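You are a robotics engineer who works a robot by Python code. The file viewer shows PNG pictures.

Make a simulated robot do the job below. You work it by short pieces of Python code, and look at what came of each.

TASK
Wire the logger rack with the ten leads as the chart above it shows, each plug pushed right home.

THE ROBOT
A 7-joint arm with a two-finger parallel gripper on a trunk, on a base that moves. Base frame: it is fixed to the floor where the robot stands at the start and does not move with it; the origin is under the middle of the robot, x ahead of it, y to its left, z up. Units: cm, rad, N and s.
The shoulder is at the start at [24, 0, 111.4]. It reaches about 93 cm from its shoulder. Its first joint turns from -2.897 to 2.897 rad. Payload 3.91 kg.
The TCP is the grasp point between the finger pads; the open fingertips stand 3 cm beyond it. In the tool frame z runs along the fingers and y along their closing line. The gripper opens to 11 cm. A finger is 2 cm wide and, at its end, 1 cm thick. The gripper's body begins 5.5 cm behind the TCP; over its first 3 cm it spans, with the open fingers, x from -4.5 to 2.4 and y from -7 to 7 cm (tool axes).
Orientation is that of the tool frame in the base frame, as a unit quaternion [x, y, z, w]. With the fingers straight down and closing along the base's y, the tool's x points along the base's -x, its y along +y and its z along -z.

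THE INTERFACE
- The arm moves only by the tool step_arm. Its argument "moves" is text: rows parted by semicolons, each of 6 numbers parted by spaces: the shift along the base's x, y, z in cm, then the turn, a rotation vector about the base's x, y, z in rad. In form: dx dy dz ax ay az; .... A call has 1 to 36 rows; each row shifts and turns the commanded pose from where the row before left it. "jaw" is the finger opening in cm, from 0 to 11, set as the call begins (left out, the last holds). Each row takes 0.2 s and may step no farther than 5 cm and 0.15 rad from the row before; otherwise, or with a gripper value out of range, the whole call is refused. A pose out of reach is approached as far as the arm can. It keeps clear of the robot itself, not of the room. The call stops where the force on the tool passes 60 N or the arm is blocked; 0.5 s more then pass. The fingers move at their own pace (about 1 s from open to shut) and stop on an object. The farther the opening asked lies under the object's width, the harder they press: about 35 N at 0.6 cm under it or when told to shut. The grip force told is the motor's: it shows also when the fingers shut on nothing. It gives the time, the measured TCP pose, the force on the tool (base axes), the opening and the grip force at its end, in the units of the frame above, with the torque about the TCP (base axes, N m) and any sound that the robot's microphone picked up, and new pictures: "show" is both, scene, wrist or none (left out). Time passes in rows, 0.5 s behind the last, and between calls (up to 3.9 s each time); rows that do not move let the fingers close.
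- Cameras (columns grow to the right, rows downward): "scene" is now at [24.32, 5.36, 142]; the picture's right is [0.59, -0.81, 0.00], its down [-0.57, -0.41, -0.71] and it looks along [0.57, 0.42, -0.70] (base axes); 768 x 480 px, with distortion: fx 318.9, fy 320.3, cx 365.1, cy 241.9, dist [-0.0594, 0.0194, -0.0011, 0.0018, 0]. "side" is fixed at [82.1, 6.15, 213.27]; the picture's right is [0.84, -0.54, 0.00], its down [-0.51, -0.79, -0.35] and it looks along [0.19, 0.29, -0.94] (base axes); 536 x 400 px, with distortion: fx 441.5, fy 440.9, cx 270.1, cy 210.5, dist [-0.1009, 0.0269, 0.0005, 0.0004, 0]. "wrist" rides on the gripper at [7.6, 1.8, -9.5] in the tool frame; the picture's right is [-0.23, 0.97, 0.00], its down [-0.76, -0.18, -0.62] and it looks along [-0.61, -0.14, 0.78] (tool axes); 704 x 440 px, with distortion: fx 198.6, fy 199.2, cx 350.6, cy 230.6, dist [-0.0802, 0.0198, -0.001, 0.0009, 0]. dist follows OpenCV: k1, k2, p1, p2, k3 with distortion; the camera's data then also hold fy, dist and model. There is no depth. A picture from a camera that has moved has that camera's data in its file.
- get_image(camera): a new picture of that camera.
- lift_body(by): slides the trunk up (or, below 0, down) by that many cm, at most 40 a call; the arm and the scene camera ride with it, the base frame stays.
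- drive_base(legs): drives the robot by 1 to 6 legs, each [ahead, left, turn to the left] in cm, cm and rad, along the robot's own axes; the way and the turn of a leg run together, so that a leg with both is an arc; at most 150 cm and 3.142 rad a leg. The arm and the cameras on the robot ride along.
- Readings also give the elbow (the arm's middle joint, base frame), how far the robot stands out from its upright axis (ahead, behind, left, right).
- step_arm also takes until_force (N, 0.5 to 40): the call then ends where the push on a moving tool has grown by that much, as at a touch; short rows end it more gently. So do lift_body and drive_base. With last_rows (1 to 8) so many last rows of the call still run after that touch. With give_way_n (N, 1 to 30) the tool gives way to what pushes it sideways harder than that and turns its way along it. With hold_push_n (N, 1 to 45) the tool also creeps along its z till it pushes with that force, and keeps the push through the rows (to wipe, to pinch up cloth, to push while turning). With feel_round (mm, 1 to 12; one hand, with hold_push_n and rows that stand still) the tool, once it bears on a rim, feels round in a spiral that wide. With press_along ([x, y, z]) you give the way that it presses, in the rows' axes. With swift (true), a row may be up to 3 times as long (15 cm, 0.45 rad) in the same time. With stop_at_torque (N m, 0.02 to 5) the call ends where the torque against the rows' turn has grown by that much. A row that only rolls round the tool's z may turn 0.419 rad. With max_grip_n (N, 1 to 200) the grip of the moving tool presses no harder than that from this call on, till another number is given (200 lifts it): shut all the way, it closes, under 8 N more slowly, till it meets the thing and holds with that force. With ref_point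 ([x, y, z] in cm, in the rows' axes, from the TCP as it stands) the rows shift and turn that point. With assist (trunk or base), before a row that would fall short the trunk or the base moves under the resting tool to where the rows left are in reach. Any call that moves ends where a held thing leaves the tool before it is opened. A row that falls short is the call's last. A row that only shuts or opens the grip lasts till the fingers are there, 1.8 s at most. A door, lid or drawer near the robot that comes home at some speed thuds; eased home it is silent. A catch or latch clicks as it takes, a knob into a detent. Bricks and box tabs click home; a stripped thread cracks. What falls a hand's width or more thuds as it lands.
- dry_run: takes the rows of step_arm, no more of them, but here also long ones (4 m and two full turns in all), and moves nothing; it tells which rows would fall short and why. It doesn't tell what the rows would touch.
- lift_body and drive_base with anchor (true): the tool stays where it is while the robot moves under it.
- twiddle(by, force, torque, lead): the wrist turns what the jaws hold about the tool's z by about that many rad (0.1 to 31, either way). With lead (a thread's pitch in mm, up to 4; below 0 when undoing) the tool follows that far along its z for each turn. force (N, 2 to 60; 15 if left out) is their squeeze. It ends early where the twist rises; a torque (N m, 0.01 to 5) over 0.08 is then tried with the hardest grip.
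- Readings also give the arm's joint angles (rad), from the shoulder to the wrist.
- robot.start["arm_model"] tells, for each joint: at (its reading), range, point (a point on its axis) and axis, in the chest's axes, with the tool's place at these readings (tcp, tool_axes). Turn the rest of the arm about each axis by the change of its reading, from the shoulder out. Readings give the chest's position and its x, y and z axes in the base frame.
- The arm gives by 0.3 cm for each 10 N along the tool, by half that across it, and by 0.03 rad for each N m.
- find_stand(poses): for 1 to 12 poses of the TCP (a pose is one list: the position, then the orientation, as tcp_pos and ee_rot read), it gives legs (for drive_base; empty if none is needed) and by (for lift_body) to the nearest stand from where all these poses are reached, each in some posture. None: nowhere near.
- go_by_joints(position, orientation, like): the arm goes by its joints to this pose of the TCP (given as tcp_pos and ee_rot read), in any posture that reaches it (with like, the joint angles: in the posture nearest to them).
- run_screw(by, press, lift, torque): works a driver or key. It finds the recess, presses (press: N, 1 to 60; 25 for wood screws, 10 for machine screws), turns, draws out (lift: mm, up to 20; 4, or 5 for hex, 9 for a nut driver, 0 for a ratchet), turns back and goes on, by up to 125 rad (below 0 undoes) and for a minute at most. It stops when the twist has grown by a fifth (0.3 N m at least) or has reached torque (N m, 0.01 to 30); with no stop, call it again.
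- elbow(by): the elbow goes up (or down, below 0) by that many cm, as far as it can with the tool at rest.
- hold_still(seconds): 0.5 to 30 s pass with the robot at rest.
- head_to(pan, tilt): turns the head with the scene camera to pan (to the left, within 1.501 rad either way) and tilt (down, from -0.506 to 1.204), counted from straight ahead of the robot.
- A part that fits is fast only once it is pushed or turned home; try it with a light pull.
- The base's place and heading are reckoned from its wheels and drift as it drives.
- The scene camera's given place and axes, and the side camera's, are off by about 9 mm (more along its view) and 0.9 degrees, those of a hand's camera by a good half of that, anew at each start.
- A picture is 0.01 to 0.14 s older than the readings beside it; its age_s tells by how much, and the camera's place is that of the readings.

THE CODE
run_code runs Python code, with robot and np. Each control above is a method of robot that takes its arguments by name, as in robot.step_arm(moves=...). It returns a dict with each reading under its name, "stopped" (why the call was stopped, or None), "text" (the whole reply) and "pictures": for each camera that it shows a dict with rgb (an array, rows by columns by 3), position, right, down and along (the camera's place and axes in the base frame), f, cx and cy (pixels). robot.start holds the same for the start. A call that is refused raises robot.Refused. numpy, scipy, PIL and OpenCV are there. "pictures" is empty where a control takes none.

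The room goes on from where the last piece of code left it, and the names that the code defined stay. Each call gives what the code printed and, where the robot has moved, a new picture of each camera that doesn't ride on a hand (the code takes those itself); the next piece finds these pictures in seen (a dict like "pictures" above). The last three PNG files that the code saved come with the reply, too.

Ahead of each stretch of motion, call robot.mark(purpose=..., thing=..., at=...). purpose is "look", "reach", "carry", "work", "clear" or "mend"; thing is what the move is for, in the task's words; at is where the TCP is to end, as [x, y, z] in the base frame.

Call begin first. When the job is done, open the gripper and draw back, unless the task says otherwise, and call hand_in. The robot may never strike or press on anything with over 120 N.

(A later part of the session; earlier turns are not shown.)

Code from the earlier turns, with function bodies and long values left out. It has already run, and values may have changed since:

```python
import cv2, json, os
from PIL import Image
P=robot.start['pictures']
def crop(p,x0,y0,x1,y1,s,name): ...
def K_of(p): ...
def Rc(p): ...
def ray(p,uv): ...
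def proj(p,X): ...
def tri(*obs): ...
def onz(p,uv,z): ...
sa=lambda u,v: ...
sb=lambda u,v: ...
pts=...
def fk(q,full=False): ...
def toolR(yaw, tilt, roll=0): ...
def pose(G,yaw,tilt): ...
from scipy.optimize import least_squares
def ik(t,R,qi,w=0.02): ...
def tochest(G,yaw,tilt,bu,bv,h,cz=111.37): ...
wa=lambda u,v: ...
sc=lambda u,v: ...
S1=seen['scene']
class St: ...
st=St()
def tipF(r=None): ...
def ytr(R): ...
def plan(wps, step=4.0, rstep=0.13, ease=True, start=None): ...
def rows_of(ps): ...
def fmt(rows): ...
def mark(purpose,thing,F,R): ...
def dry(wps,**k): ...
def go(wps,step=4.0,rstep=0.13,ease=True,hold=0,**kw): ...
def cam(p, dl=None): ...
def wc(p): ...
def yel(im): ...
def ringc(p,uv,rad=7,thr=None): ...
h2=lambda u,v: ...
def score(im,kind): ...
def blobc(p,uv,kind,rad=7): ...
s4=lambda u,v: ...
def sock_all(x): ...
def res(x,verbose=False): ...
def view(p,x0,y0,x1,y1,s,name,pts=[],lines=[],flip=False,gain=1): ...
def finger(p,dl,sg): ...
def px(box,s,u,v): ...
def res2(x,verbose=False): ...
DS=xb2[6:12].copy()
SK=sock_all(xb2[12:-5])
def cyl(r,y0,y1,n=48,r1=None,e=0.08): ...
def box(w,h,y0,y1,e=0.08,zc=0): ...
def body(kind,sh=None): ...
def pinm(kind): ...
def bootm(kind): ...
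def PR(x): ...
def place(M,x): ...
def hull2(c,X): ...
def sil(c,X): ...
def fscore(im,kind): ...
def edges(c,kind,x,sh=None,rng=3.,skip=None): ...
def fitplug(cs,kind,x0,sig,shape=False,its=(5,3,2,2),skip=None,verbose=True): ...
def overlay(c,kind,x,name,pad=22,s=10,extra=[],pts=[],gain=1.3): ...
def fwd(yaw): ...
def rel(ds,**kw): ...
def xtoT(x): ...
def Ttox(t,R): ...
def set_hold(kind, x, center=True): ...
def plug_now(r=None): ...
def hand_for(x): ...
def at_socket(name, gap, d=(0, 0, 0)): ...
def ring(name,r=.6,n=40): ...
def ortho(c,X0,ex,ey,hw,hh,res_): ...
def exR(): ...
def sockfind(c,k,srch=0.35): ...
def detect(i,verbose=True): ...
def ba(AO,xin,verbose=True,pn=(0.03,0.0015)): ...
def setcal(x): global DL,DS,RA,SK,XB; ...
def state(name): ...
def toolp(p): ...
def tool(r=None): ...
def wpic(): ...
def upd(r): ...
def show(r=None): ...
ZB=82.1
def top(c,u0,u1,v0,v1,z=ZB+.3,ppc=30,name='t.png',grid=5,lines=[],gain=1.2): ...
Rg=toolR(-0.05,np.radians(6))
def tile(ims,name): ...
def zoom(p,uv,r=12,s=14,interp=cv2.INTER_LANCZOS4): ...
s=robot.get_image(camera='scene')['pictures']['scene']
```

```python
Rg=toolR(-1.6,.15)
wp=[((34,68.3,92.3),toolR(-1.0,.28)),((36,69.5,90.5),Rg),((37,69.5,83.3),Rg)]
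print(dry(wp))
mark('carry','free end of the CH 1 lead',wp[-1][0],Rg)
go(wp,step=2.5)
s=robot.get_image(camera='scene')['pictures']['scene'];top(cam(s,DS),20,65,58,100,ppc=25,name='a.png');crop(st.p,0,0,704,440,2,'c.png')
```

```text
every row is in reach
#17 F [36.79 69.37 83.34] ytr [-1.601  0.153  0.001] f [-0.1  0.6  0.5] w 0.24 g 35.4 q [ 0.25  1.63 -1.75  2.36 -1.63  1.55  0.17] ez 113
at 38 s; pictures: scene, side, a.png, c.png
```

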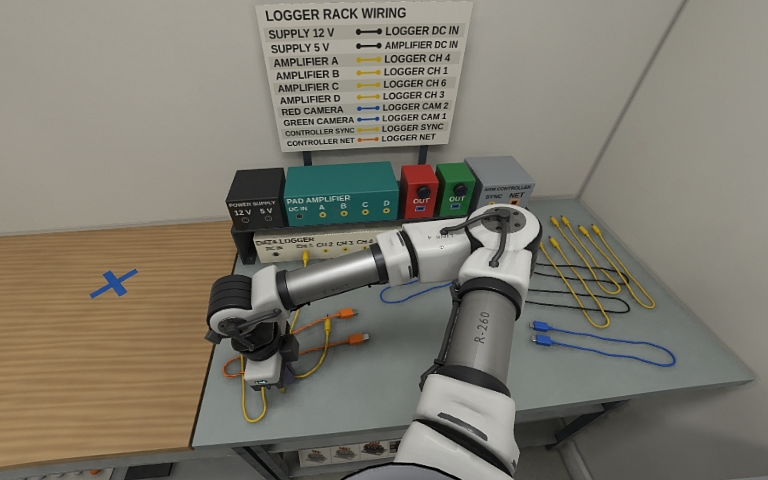

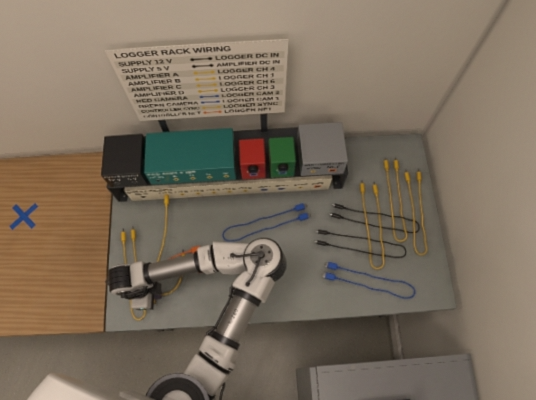

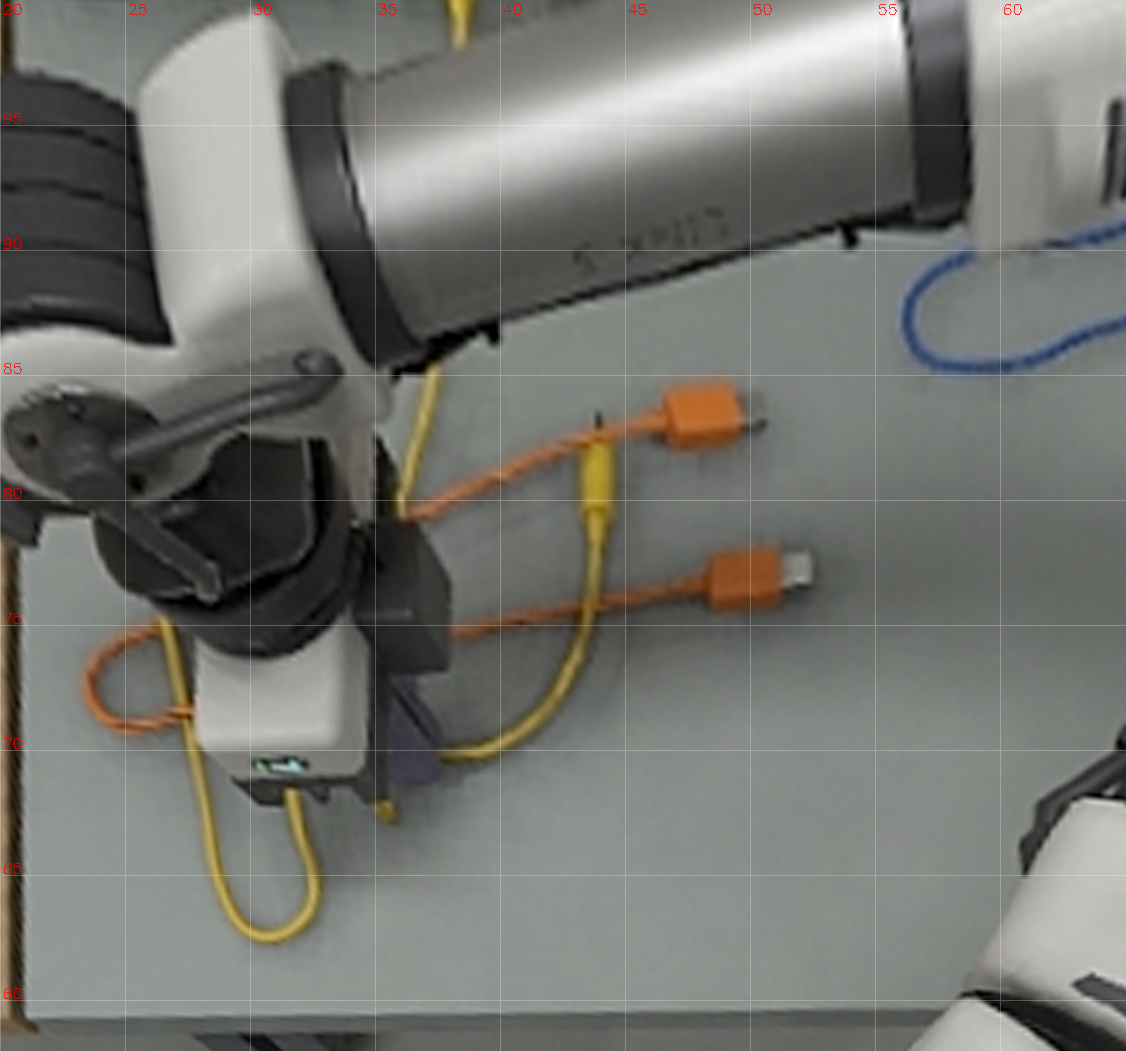

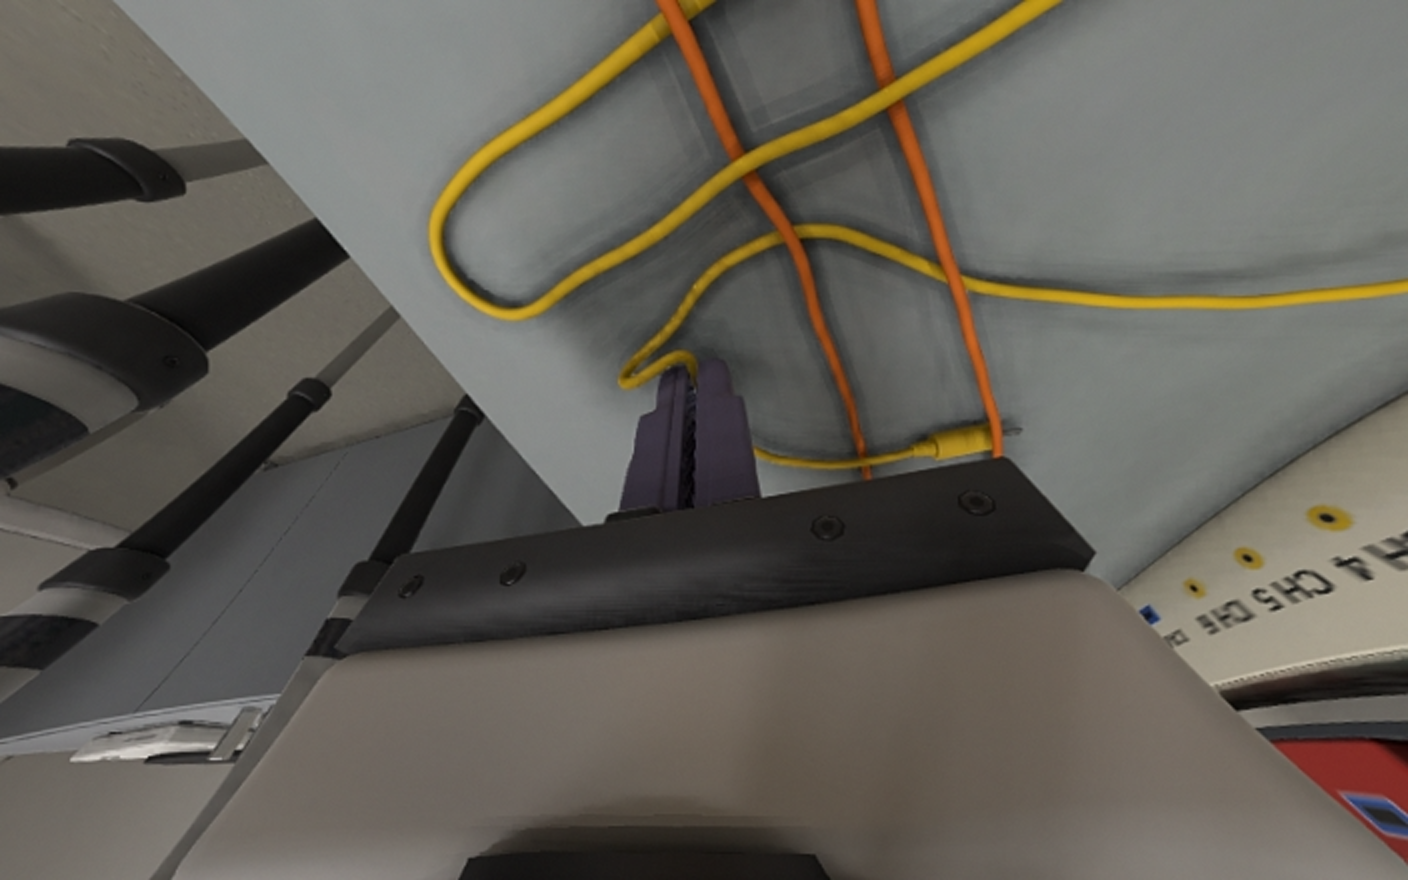

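```python
go([((37.3,66.6,82.8),Rg)],step=2)
mark('clear','free end of the CH 1 lead',(37.3,66.6,86),Rg)
rel([[0,0,0]],jaw=1.5)
Rg2=toolR(0.15,.1)
mark('reach','second yellow lead woven through the orange lead',(27.8,68.5,82.2),Rg2)
go([((37,66.8,86),Rg),((27.9,68.4,86),Rg2)],step=3,rstep=.14)
s=robot.get_image(camera='scene')['pictures']['scene'];top(wc(st.p),18,40,58,80,ppc=45,name='a.png',grid=2);crop(st.p,0,0,704,440,2,'c.png')
```

```text
#18 F [37.3  66.76 82.94] ytr [-1.601  0.153  0.002] f [-0.3  0.1 -0.1] w 0.24 g 34.7 q [ 0.26  1.63 -1.77  2.43 -1.65  1.55  0.24] ez 113 
#19 F [37.31 66.74 82.94] ytr [-1.602  0.154  0.002] f [0.1 0.2 0. ] w 1.54 g 0.0 q [ 0.26  1.63 -1.77  2.43 -1.65  1.55  0.24] ez 113 
#20 F [27.85 68.34 85.77] ytr [ 0.15   0.098 -0.008] f [0.4 0.  0.5] w 1.54 g 0.1 q [ 0.08  1.67 -1.67  2.36 -1.67  1.45 -1.4 ] ez 114
at 44 s; pictures: scene, side, a.png, c.png
```

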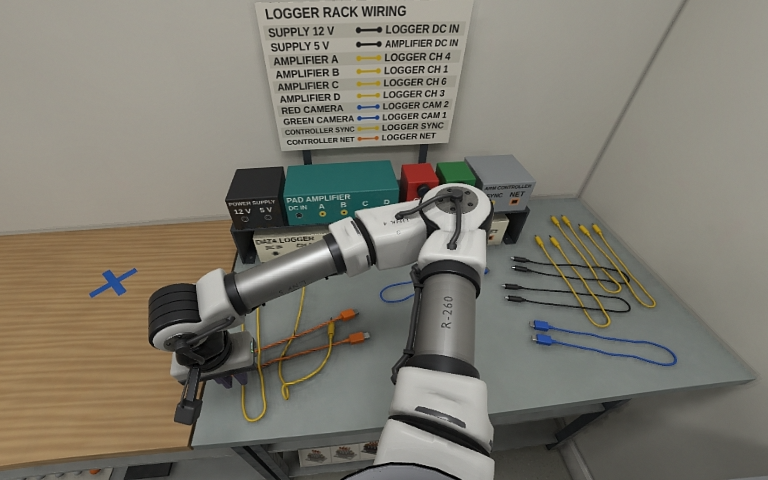

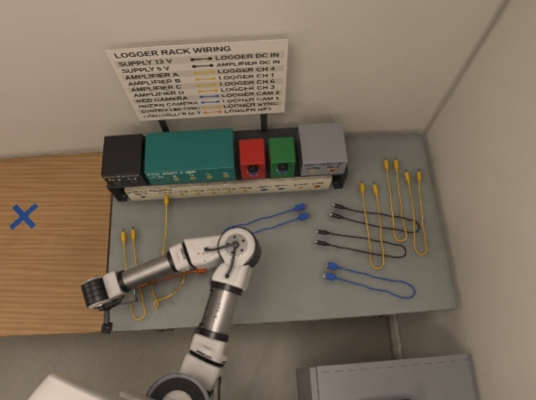

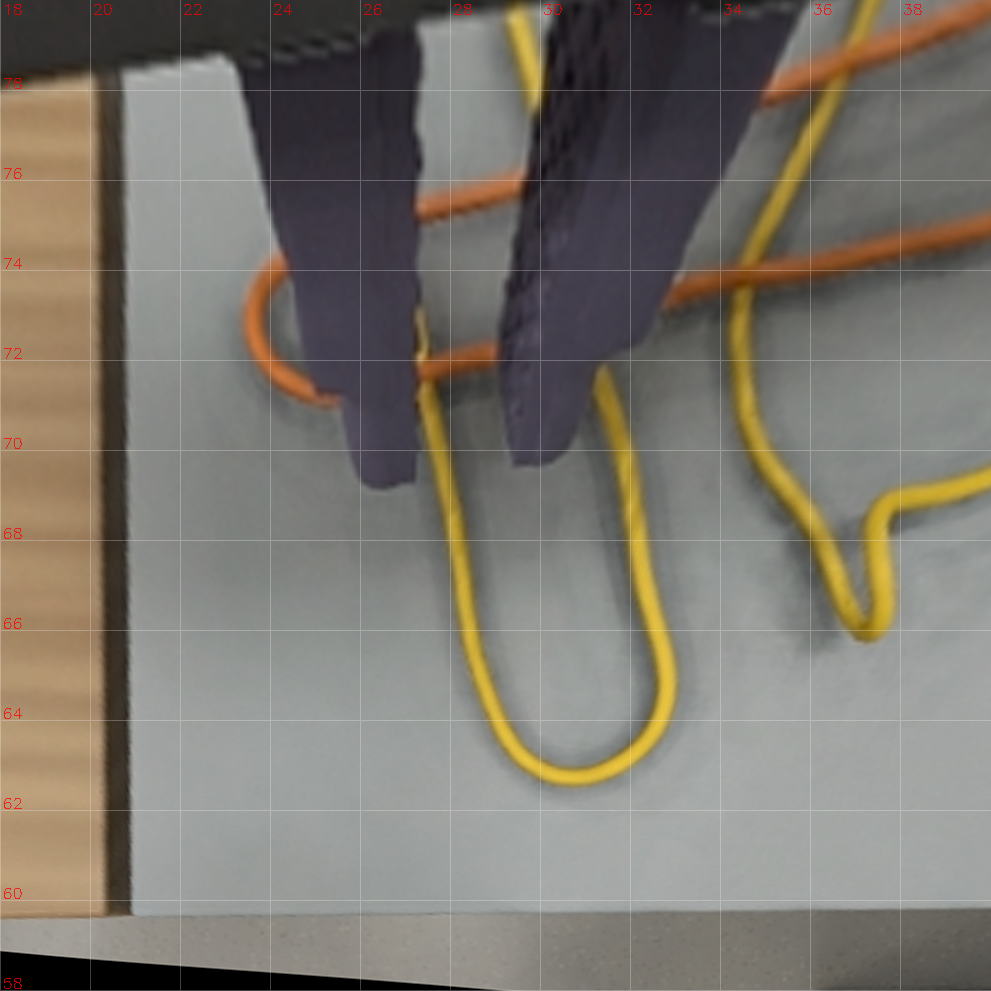

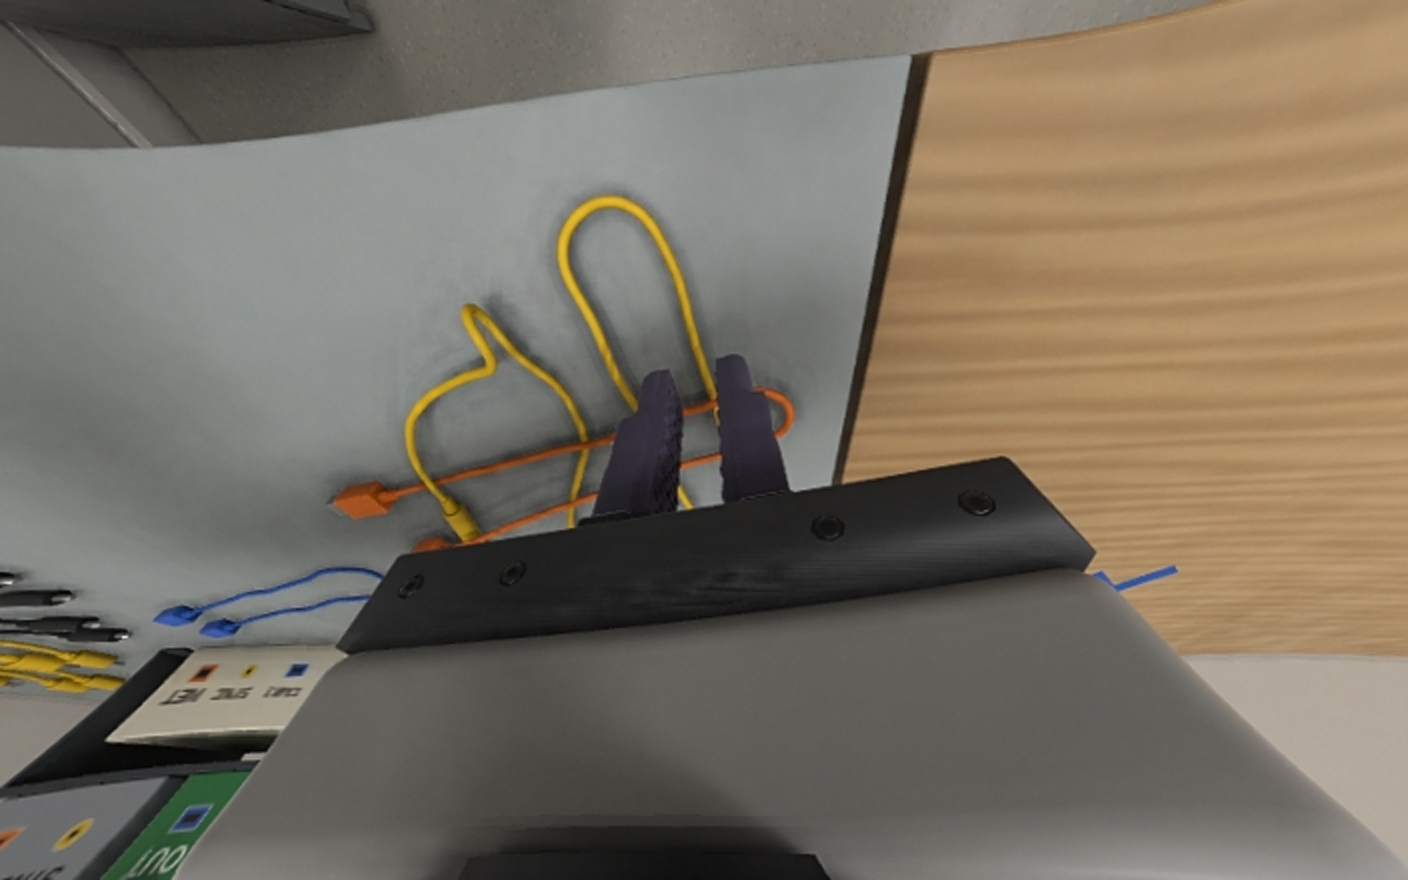

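```python
Rg2=toolR(0.17,.08)
go([((27.8,69.5,83.6),Rg2),((27.8,69.5,82.9),Rg2)],step=2.5)
rel([[0,0,-.25]]*5,until_force=3)
rel([[0,0,0]],jaw=0)
crop(st.p,280,110,420,240,8,'b.png')
wp=[((27.7,68.3,85),Rg2),((26.5,62,92),toolR(0,.25)),((25,58.5,98),toolR(-.1,.35))]
print(dry(wp))
```

```text
#21 F [27.94 69.43 82.91] ytr [0.169 0.082 0.003] f [-0.3  0.1  1.2] w 1.54 g 0.1 q [ 0.09  1.63 -1.74  2.32 -1.72  1.41 -1.45] ez 113 
#22 F [27.84 69.35 82.12] ytr [0.167 0.082 0.005] f [ 0.5 -0.4  1.1] w 1.54 g 0.0 q [ 0.08  1.62 -1.76  2.32 -1.75  1.4  -1.45] ez 112 ['stopped in row 5: the force on the tool changed by as much a']
#23 F [27.85 69.34 82.12] ytr [0.167 0.082 0.005] f [ 0. -0.  0.] w 0.29 g 34.7 q [ 0.08  1.62 -1.76  2.32 -1.75  1.4  -1.45] ez 112 
every row is in reach
at 47 s; pictures: scene, side, b.png
```

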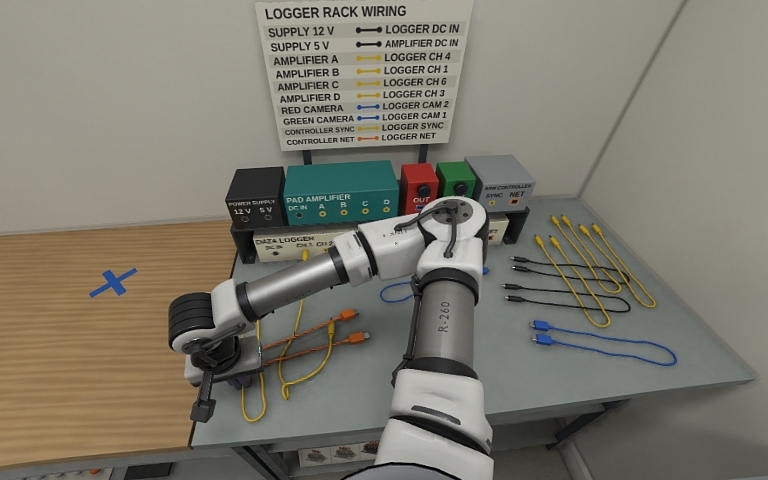

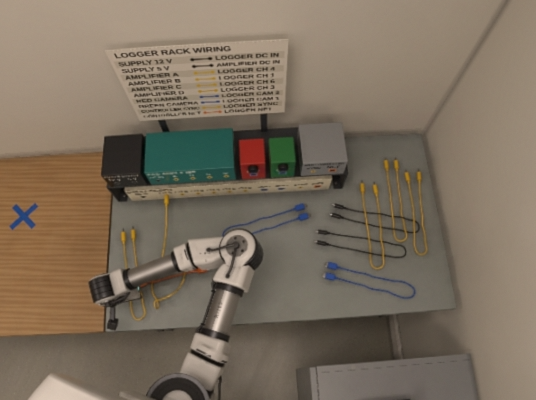

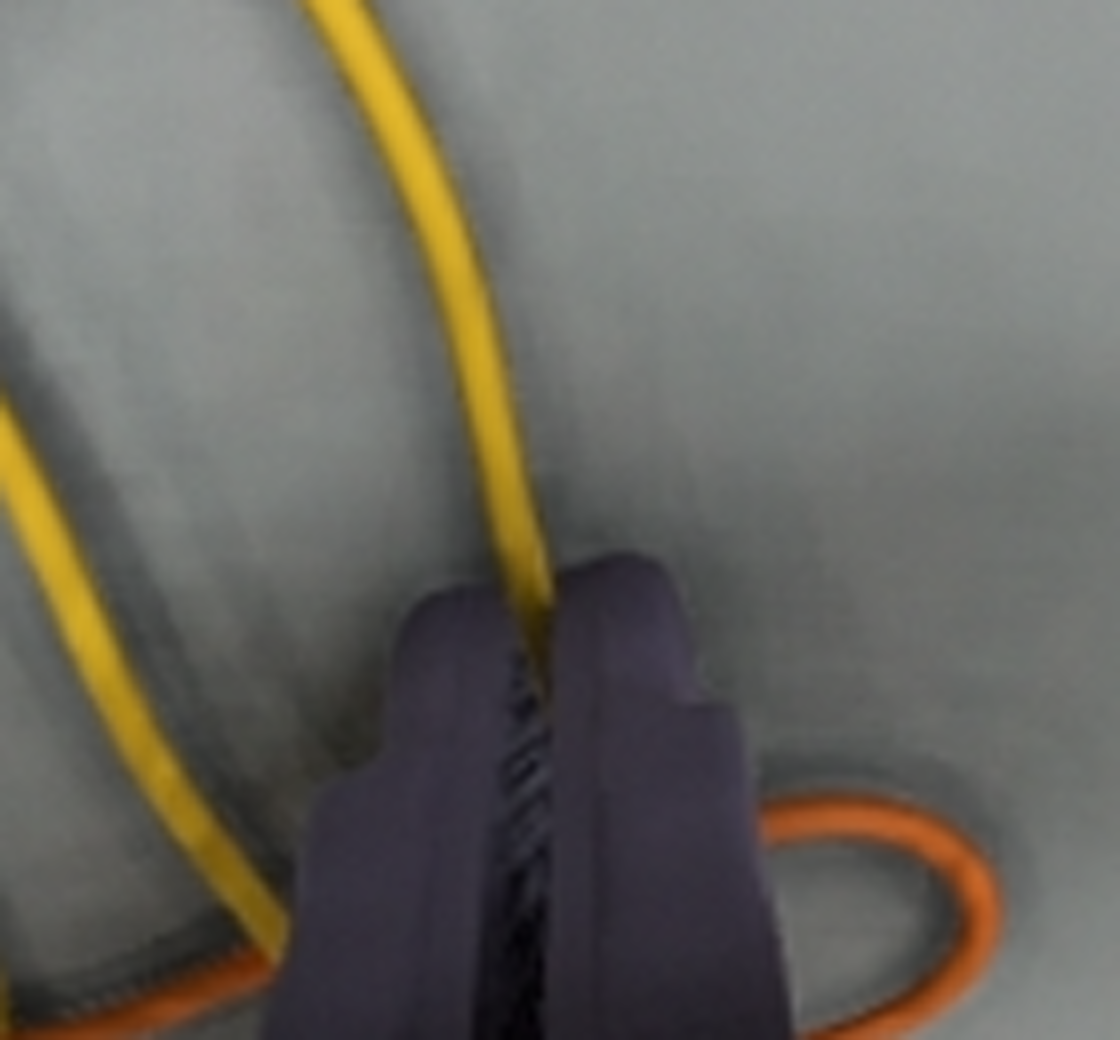

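```python
wp=[((27.8,68.3,84),toolR(.17,0)),((27,62,90),toolR(.1,-.2)),((26,57,96),toolR(0,-.3))]
print(dry(wp))
mark('work','second yellow lead woven through the orange lead',*wp[-1])
go(wp,step=2.0)
s=robot.get_image(camera='scene')['pictures']['scene'];top(cam(s,DS),15,60,55,100,ppc=25,name='a.png');crop(st.p,0,0,704,440,2,'c.png')
```

```text
every row is in reach
#24 F [26.24 57.14 96.01] ytr [ 0.005 -0.3    0.002] f [-1.2  0.7  0.9] w 0.29 g 35.3 q [ 0.01  1.69 -1.39  2.34 -1.08  1.5  -1.2 ] ez 116
at 50 s; pictures: scene, side, a.png, c.png
```

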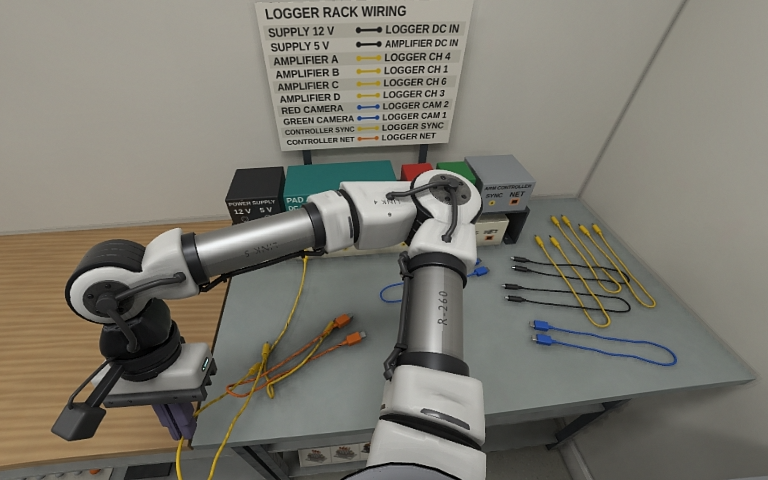

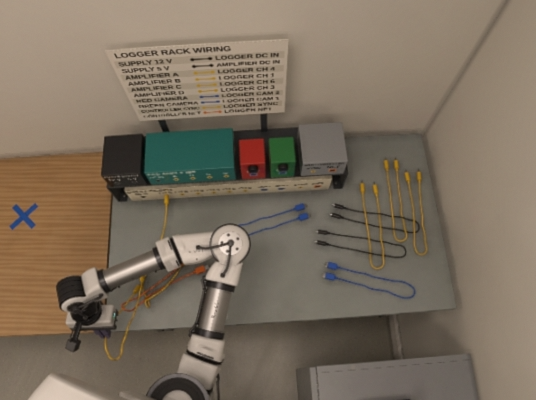

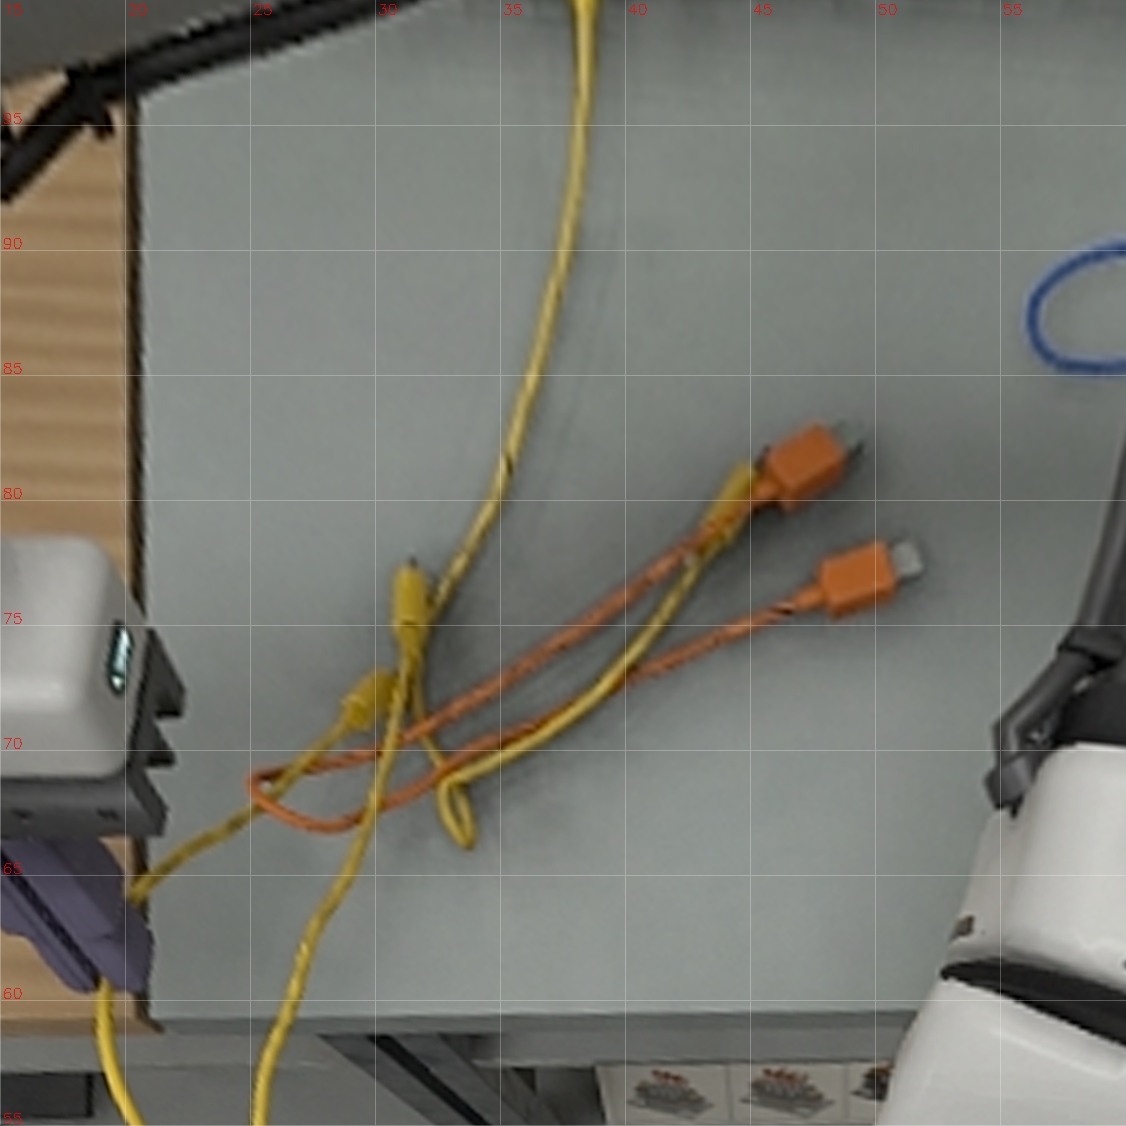

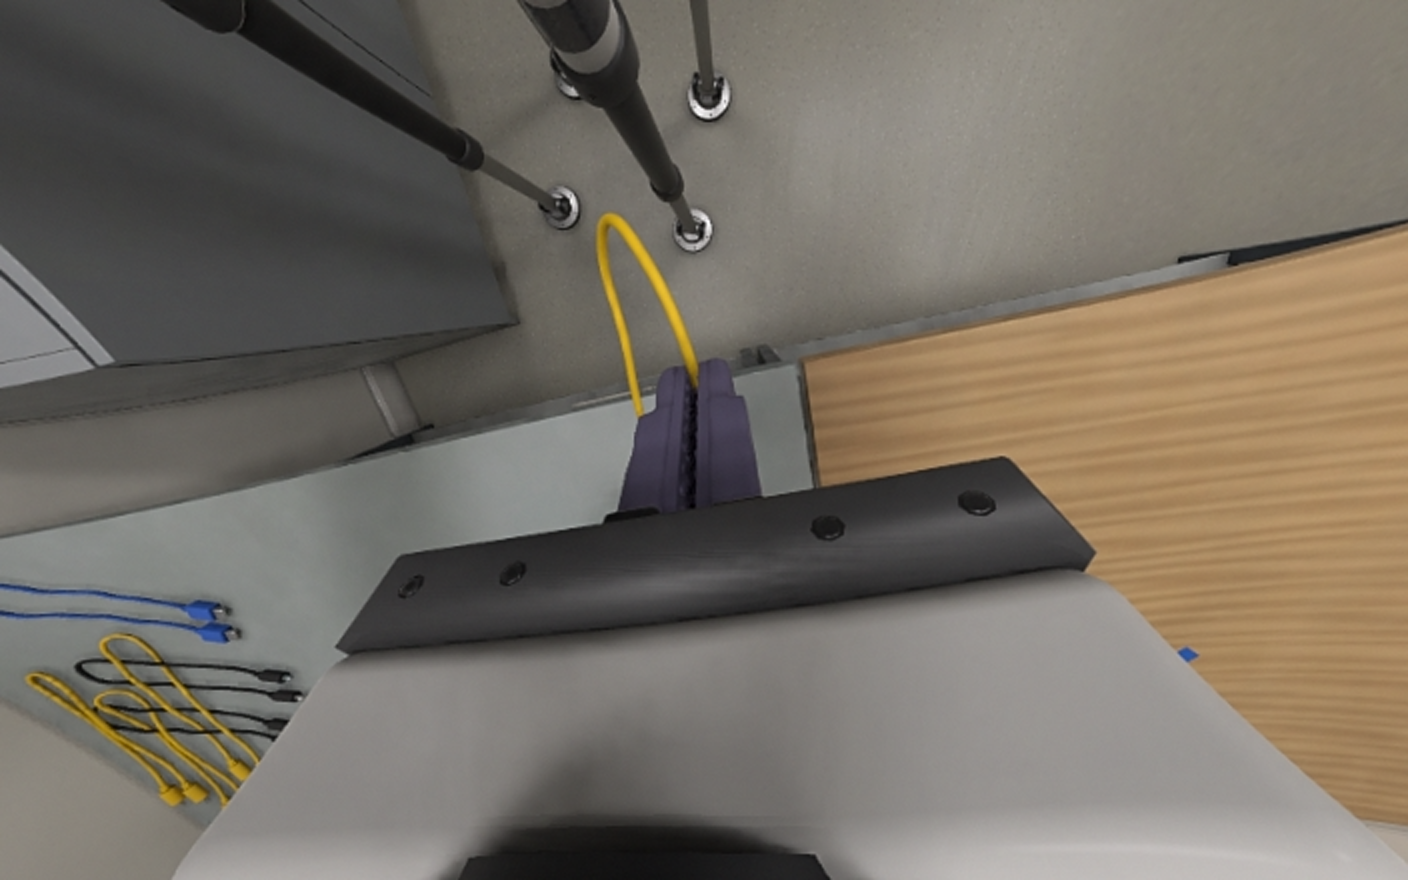

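```python
wp=[((27,59.5,102),toolR(0,-.45)),((27.5,62.5,108),toolR(0,-.5))]
print(dry(wp))
go(wp,step=2.0)
s=robot.get_image(camera='scene')['pictures']['scene'];top(cam(s,DS),10,60,55,100,ppc=25,name='a.png');
d=robot.get_image(camera='side')['pictures']['side'];crop(d,60,230,240,380,7,'b.png')
```

```text
every row is in reach
#25 F [ 27.38  62.48 108.01] ytr [ 0.002 -0.502 -0.002] f [ 0.1 -0.  -0.6] w 0.29 g 34.8 q [ 0.04  1.72 -1.18  2.02 -0.74  1.77 -1.36] ez 118
at 53 s; pictures: scene, side, a.png, b.png
```

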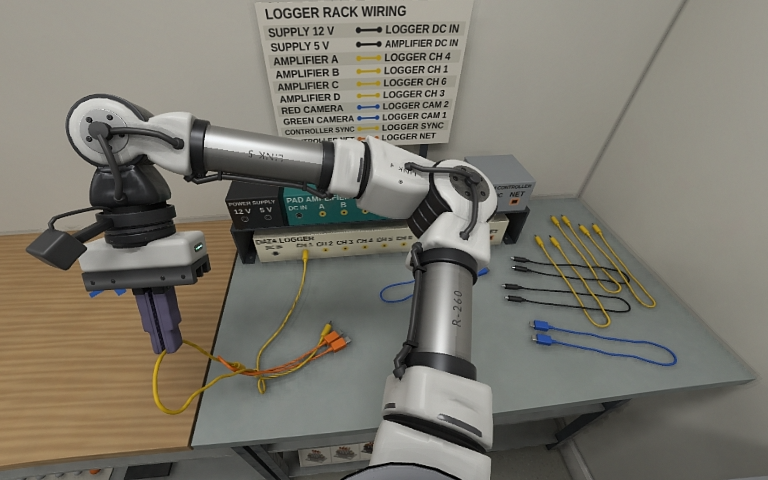

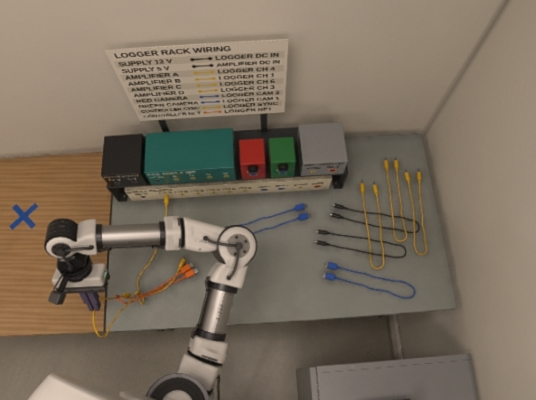

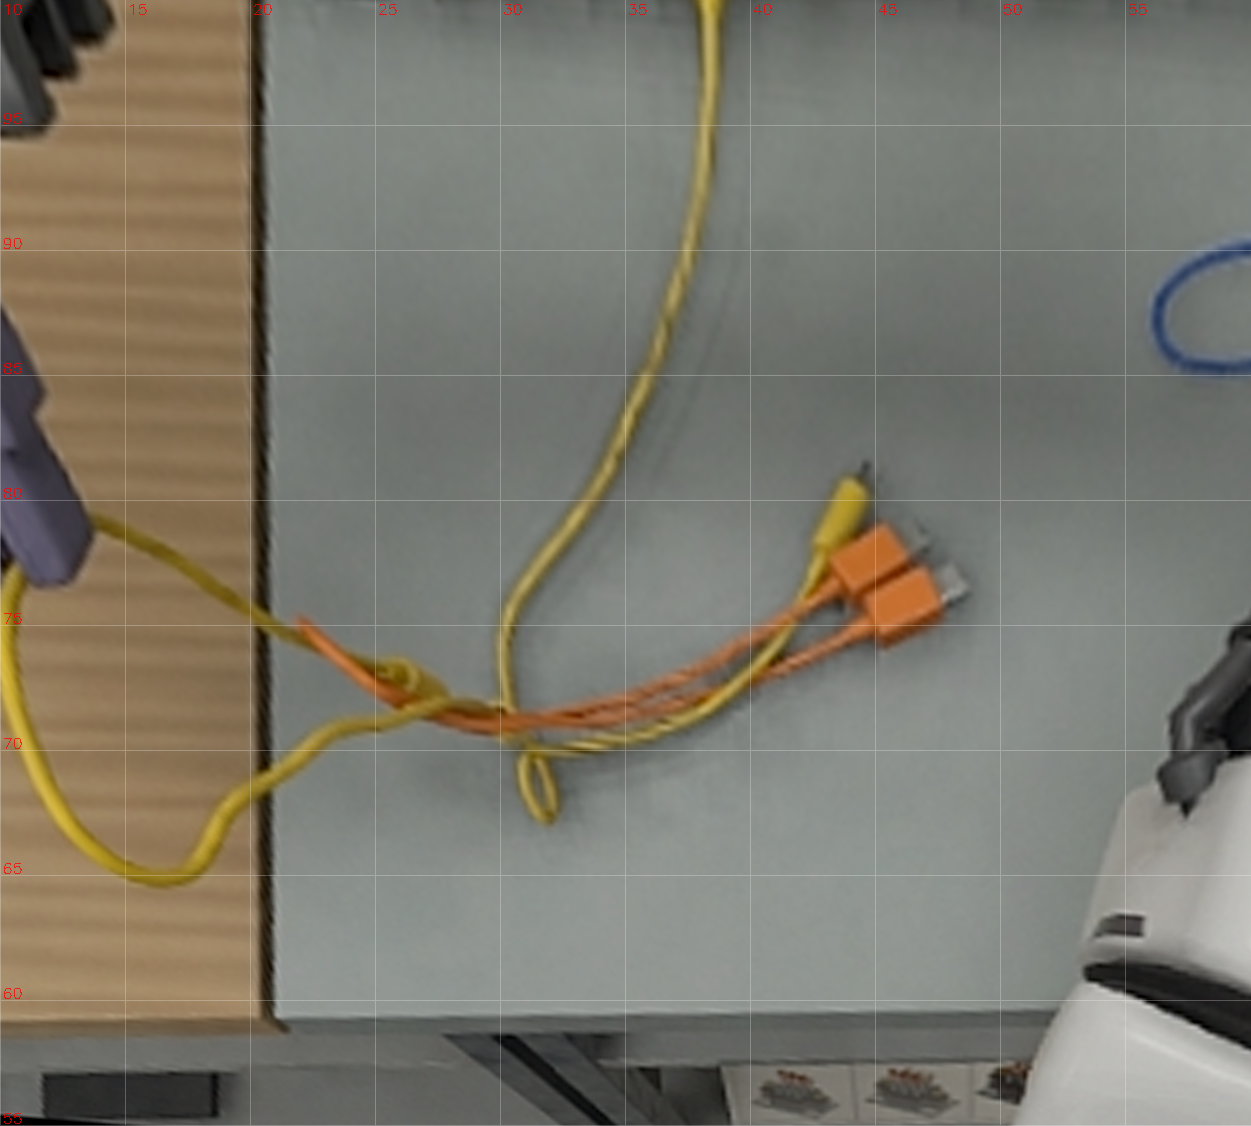

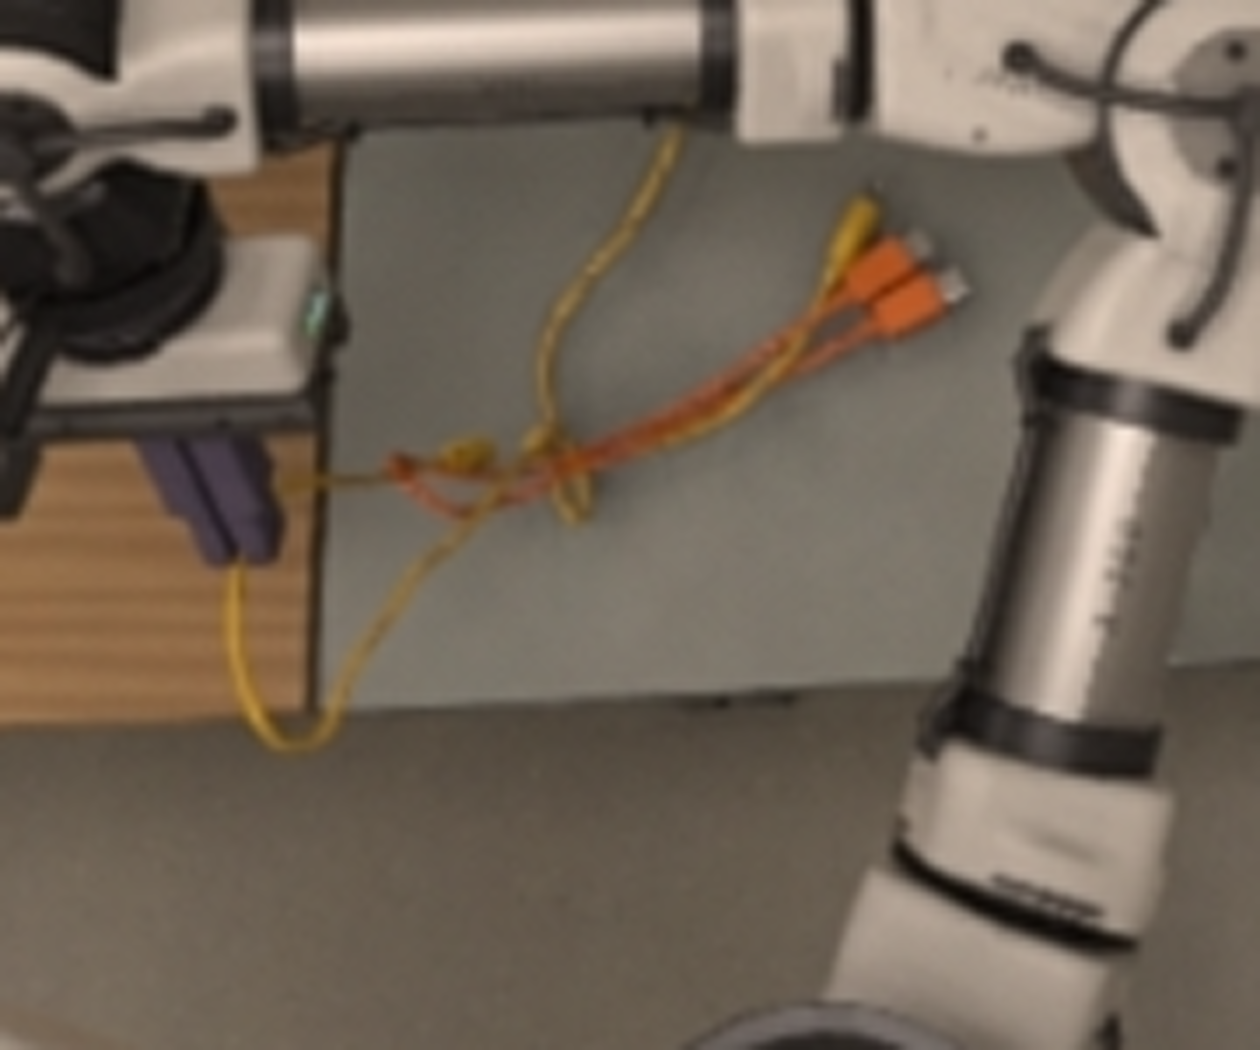

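```python
# register the side camera to the rack
DOBS={k:np.array(sb(*pts[n][1])) for k,n in {'ADC':'ampDC','A':'A','B':'B','C':'C','D':'D','SYNC':'sync','NET':'net','LDC':'LDC','CH1':'CH1','CH6':'CH6','CAM1':'CAM1','LNET':'LNET'}.items()}
cS=cam(S1,DS)
EX=[(onz(cS,a,ZB+.65),np.array(sb(*b))) for a,b in [((245,300),(119,722)),((259,297),(151,712)),((304,285),(267,678)),((356,318),(397,780)),((361,330),(407,817)),((541,326.5),(848,825)),((544,341),(840,862))]]
EX+=[(onz(cS,(193.5,446),ZB),np.array(sb(55,1053))),(onz(cS,(752,379),ZB),np.array(sb(1280,972)))]
def fside(d):
    c=cam(P['side'],d);return np.r_[np.concatenate([proj(c,SK[k])[0]-v for k,v in DOBS.items()]),np.concatenate([proj(c,X)[0]-v for X,v in EX])*.5,d[:3]/2,d[3:]/.03]
sd_=least_squares(fside,np.zeros(6),loss='soft_l1');DD=sd_.x;print(DD,np.abs(sd_.fun).round(1))
crop(s,140,300,370,430,6,'a.png')
cs,cd=cam(s,DS),cam(d,DD)
for n,a,b in [('U',(213,357),px((60,230),7,397,464)),('y1',(237,367),px((60,230),7,470,455)),('o1',(334,338),px((60,230),7,878,268)),('loop',(172,412),px((60,230),7,300,746))]:
    print(n,tri((cs,a),(cd,b)))
```

```text
[ 0.107 -0.212 -0.564  0.     0.     0.006] [0.5 0.  0.2 0.3 0.  0.1 0.1 0.3 0.  0.2 0.  0.3 0.2 0.2 0.2 0.1 0.1 0.1 0.1 0.3 0.1 0.  0.2 0.1 0.1 0.4 0.2 0.1 0.  0.1 0.  0.2 0.1 0.3 0.4 0.2 0.4 0.4 0.2 0.4 0.2 0.3
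 0.1 0.1 0.3 0.  0.  0.2]
U (array([28.594, 66.789, 97.656]), [0.43, 0.43])
y1 (array([29.499, 68.418, 90.609]), [0.11, 0.11])
o1 (array([45.046, 77.066, 83.003]), [0.34, 0.34])
loop (array([ 29.401,  55.736, 106.841]), [0.12, 0.12])
at 53 s; pictures: a.png
```

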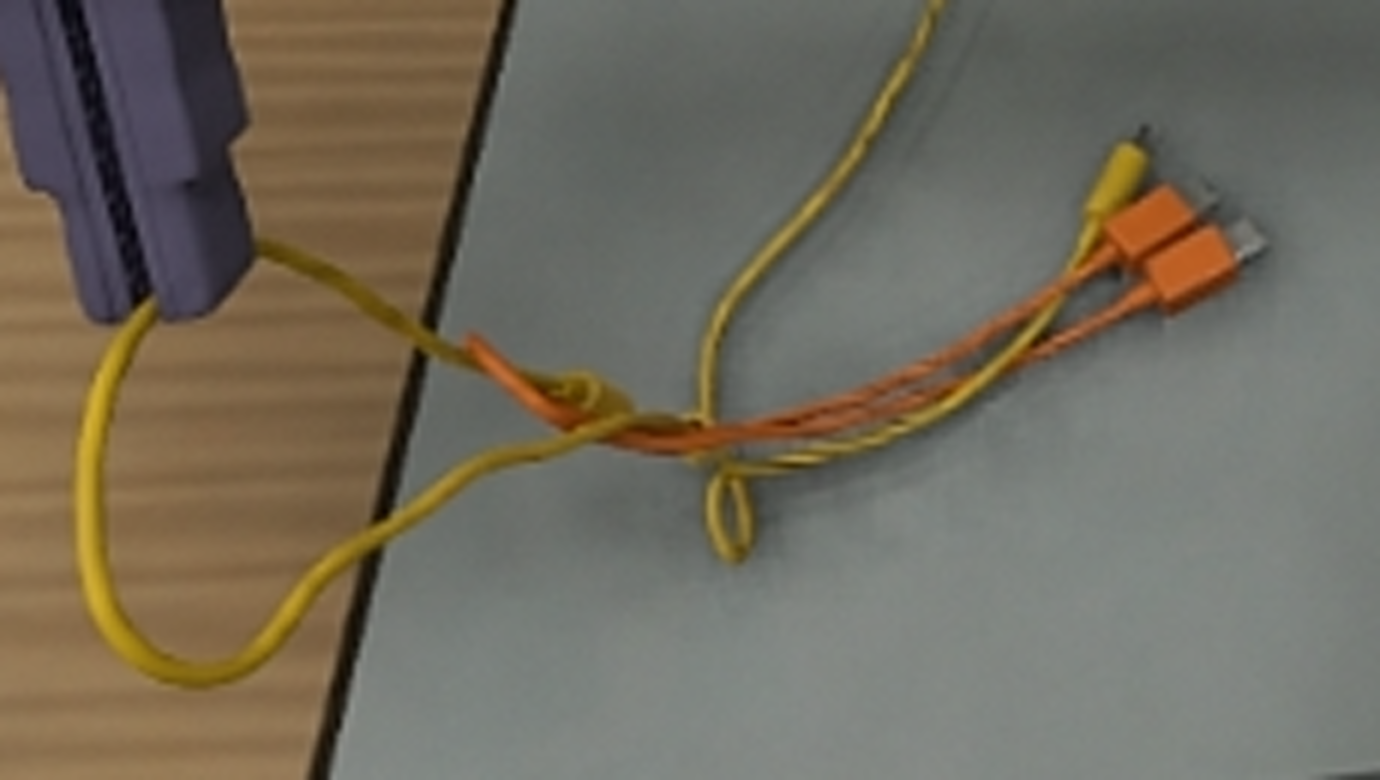

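```python
wp=[((22,64,106),toolR(-.6,-.5)),((13,65,100),toolR(-1.2,-.4))]
print(dry(wp))
mark('work','second yellow lead woven through the orange lead',*wp[-1])
go(wp,step=2.0)
def look(u0,u1,v0,v1,ppc=22,name='a.png'):
    global s,d,cs,cd
    s=robot.get_image(camera='scene')['pictures']['scene'];d=robot.get_image(camera='side')['pictures']['side'];cs,cd=cam(s,DS),cam(d,DD)
    a=top(cs,u0,u1,v0,v1,ppc=ppc,name=name)
look(0,55,55,100)
crop(d,40,230,240,380,6,'b.png')
```

```text
every row is in reach
#26 F [12.92 64.9  99.95] ytr [-1.2   -0.403  0.005] f [-0.3 -0.1  0.2] w 0.29 g 35.2 q [-0.08  1.88 -1.44  2.12 -1.19  1.11 -0.14] ez 122
at 56 s; pictures: scene, side, a.png, b.png
```

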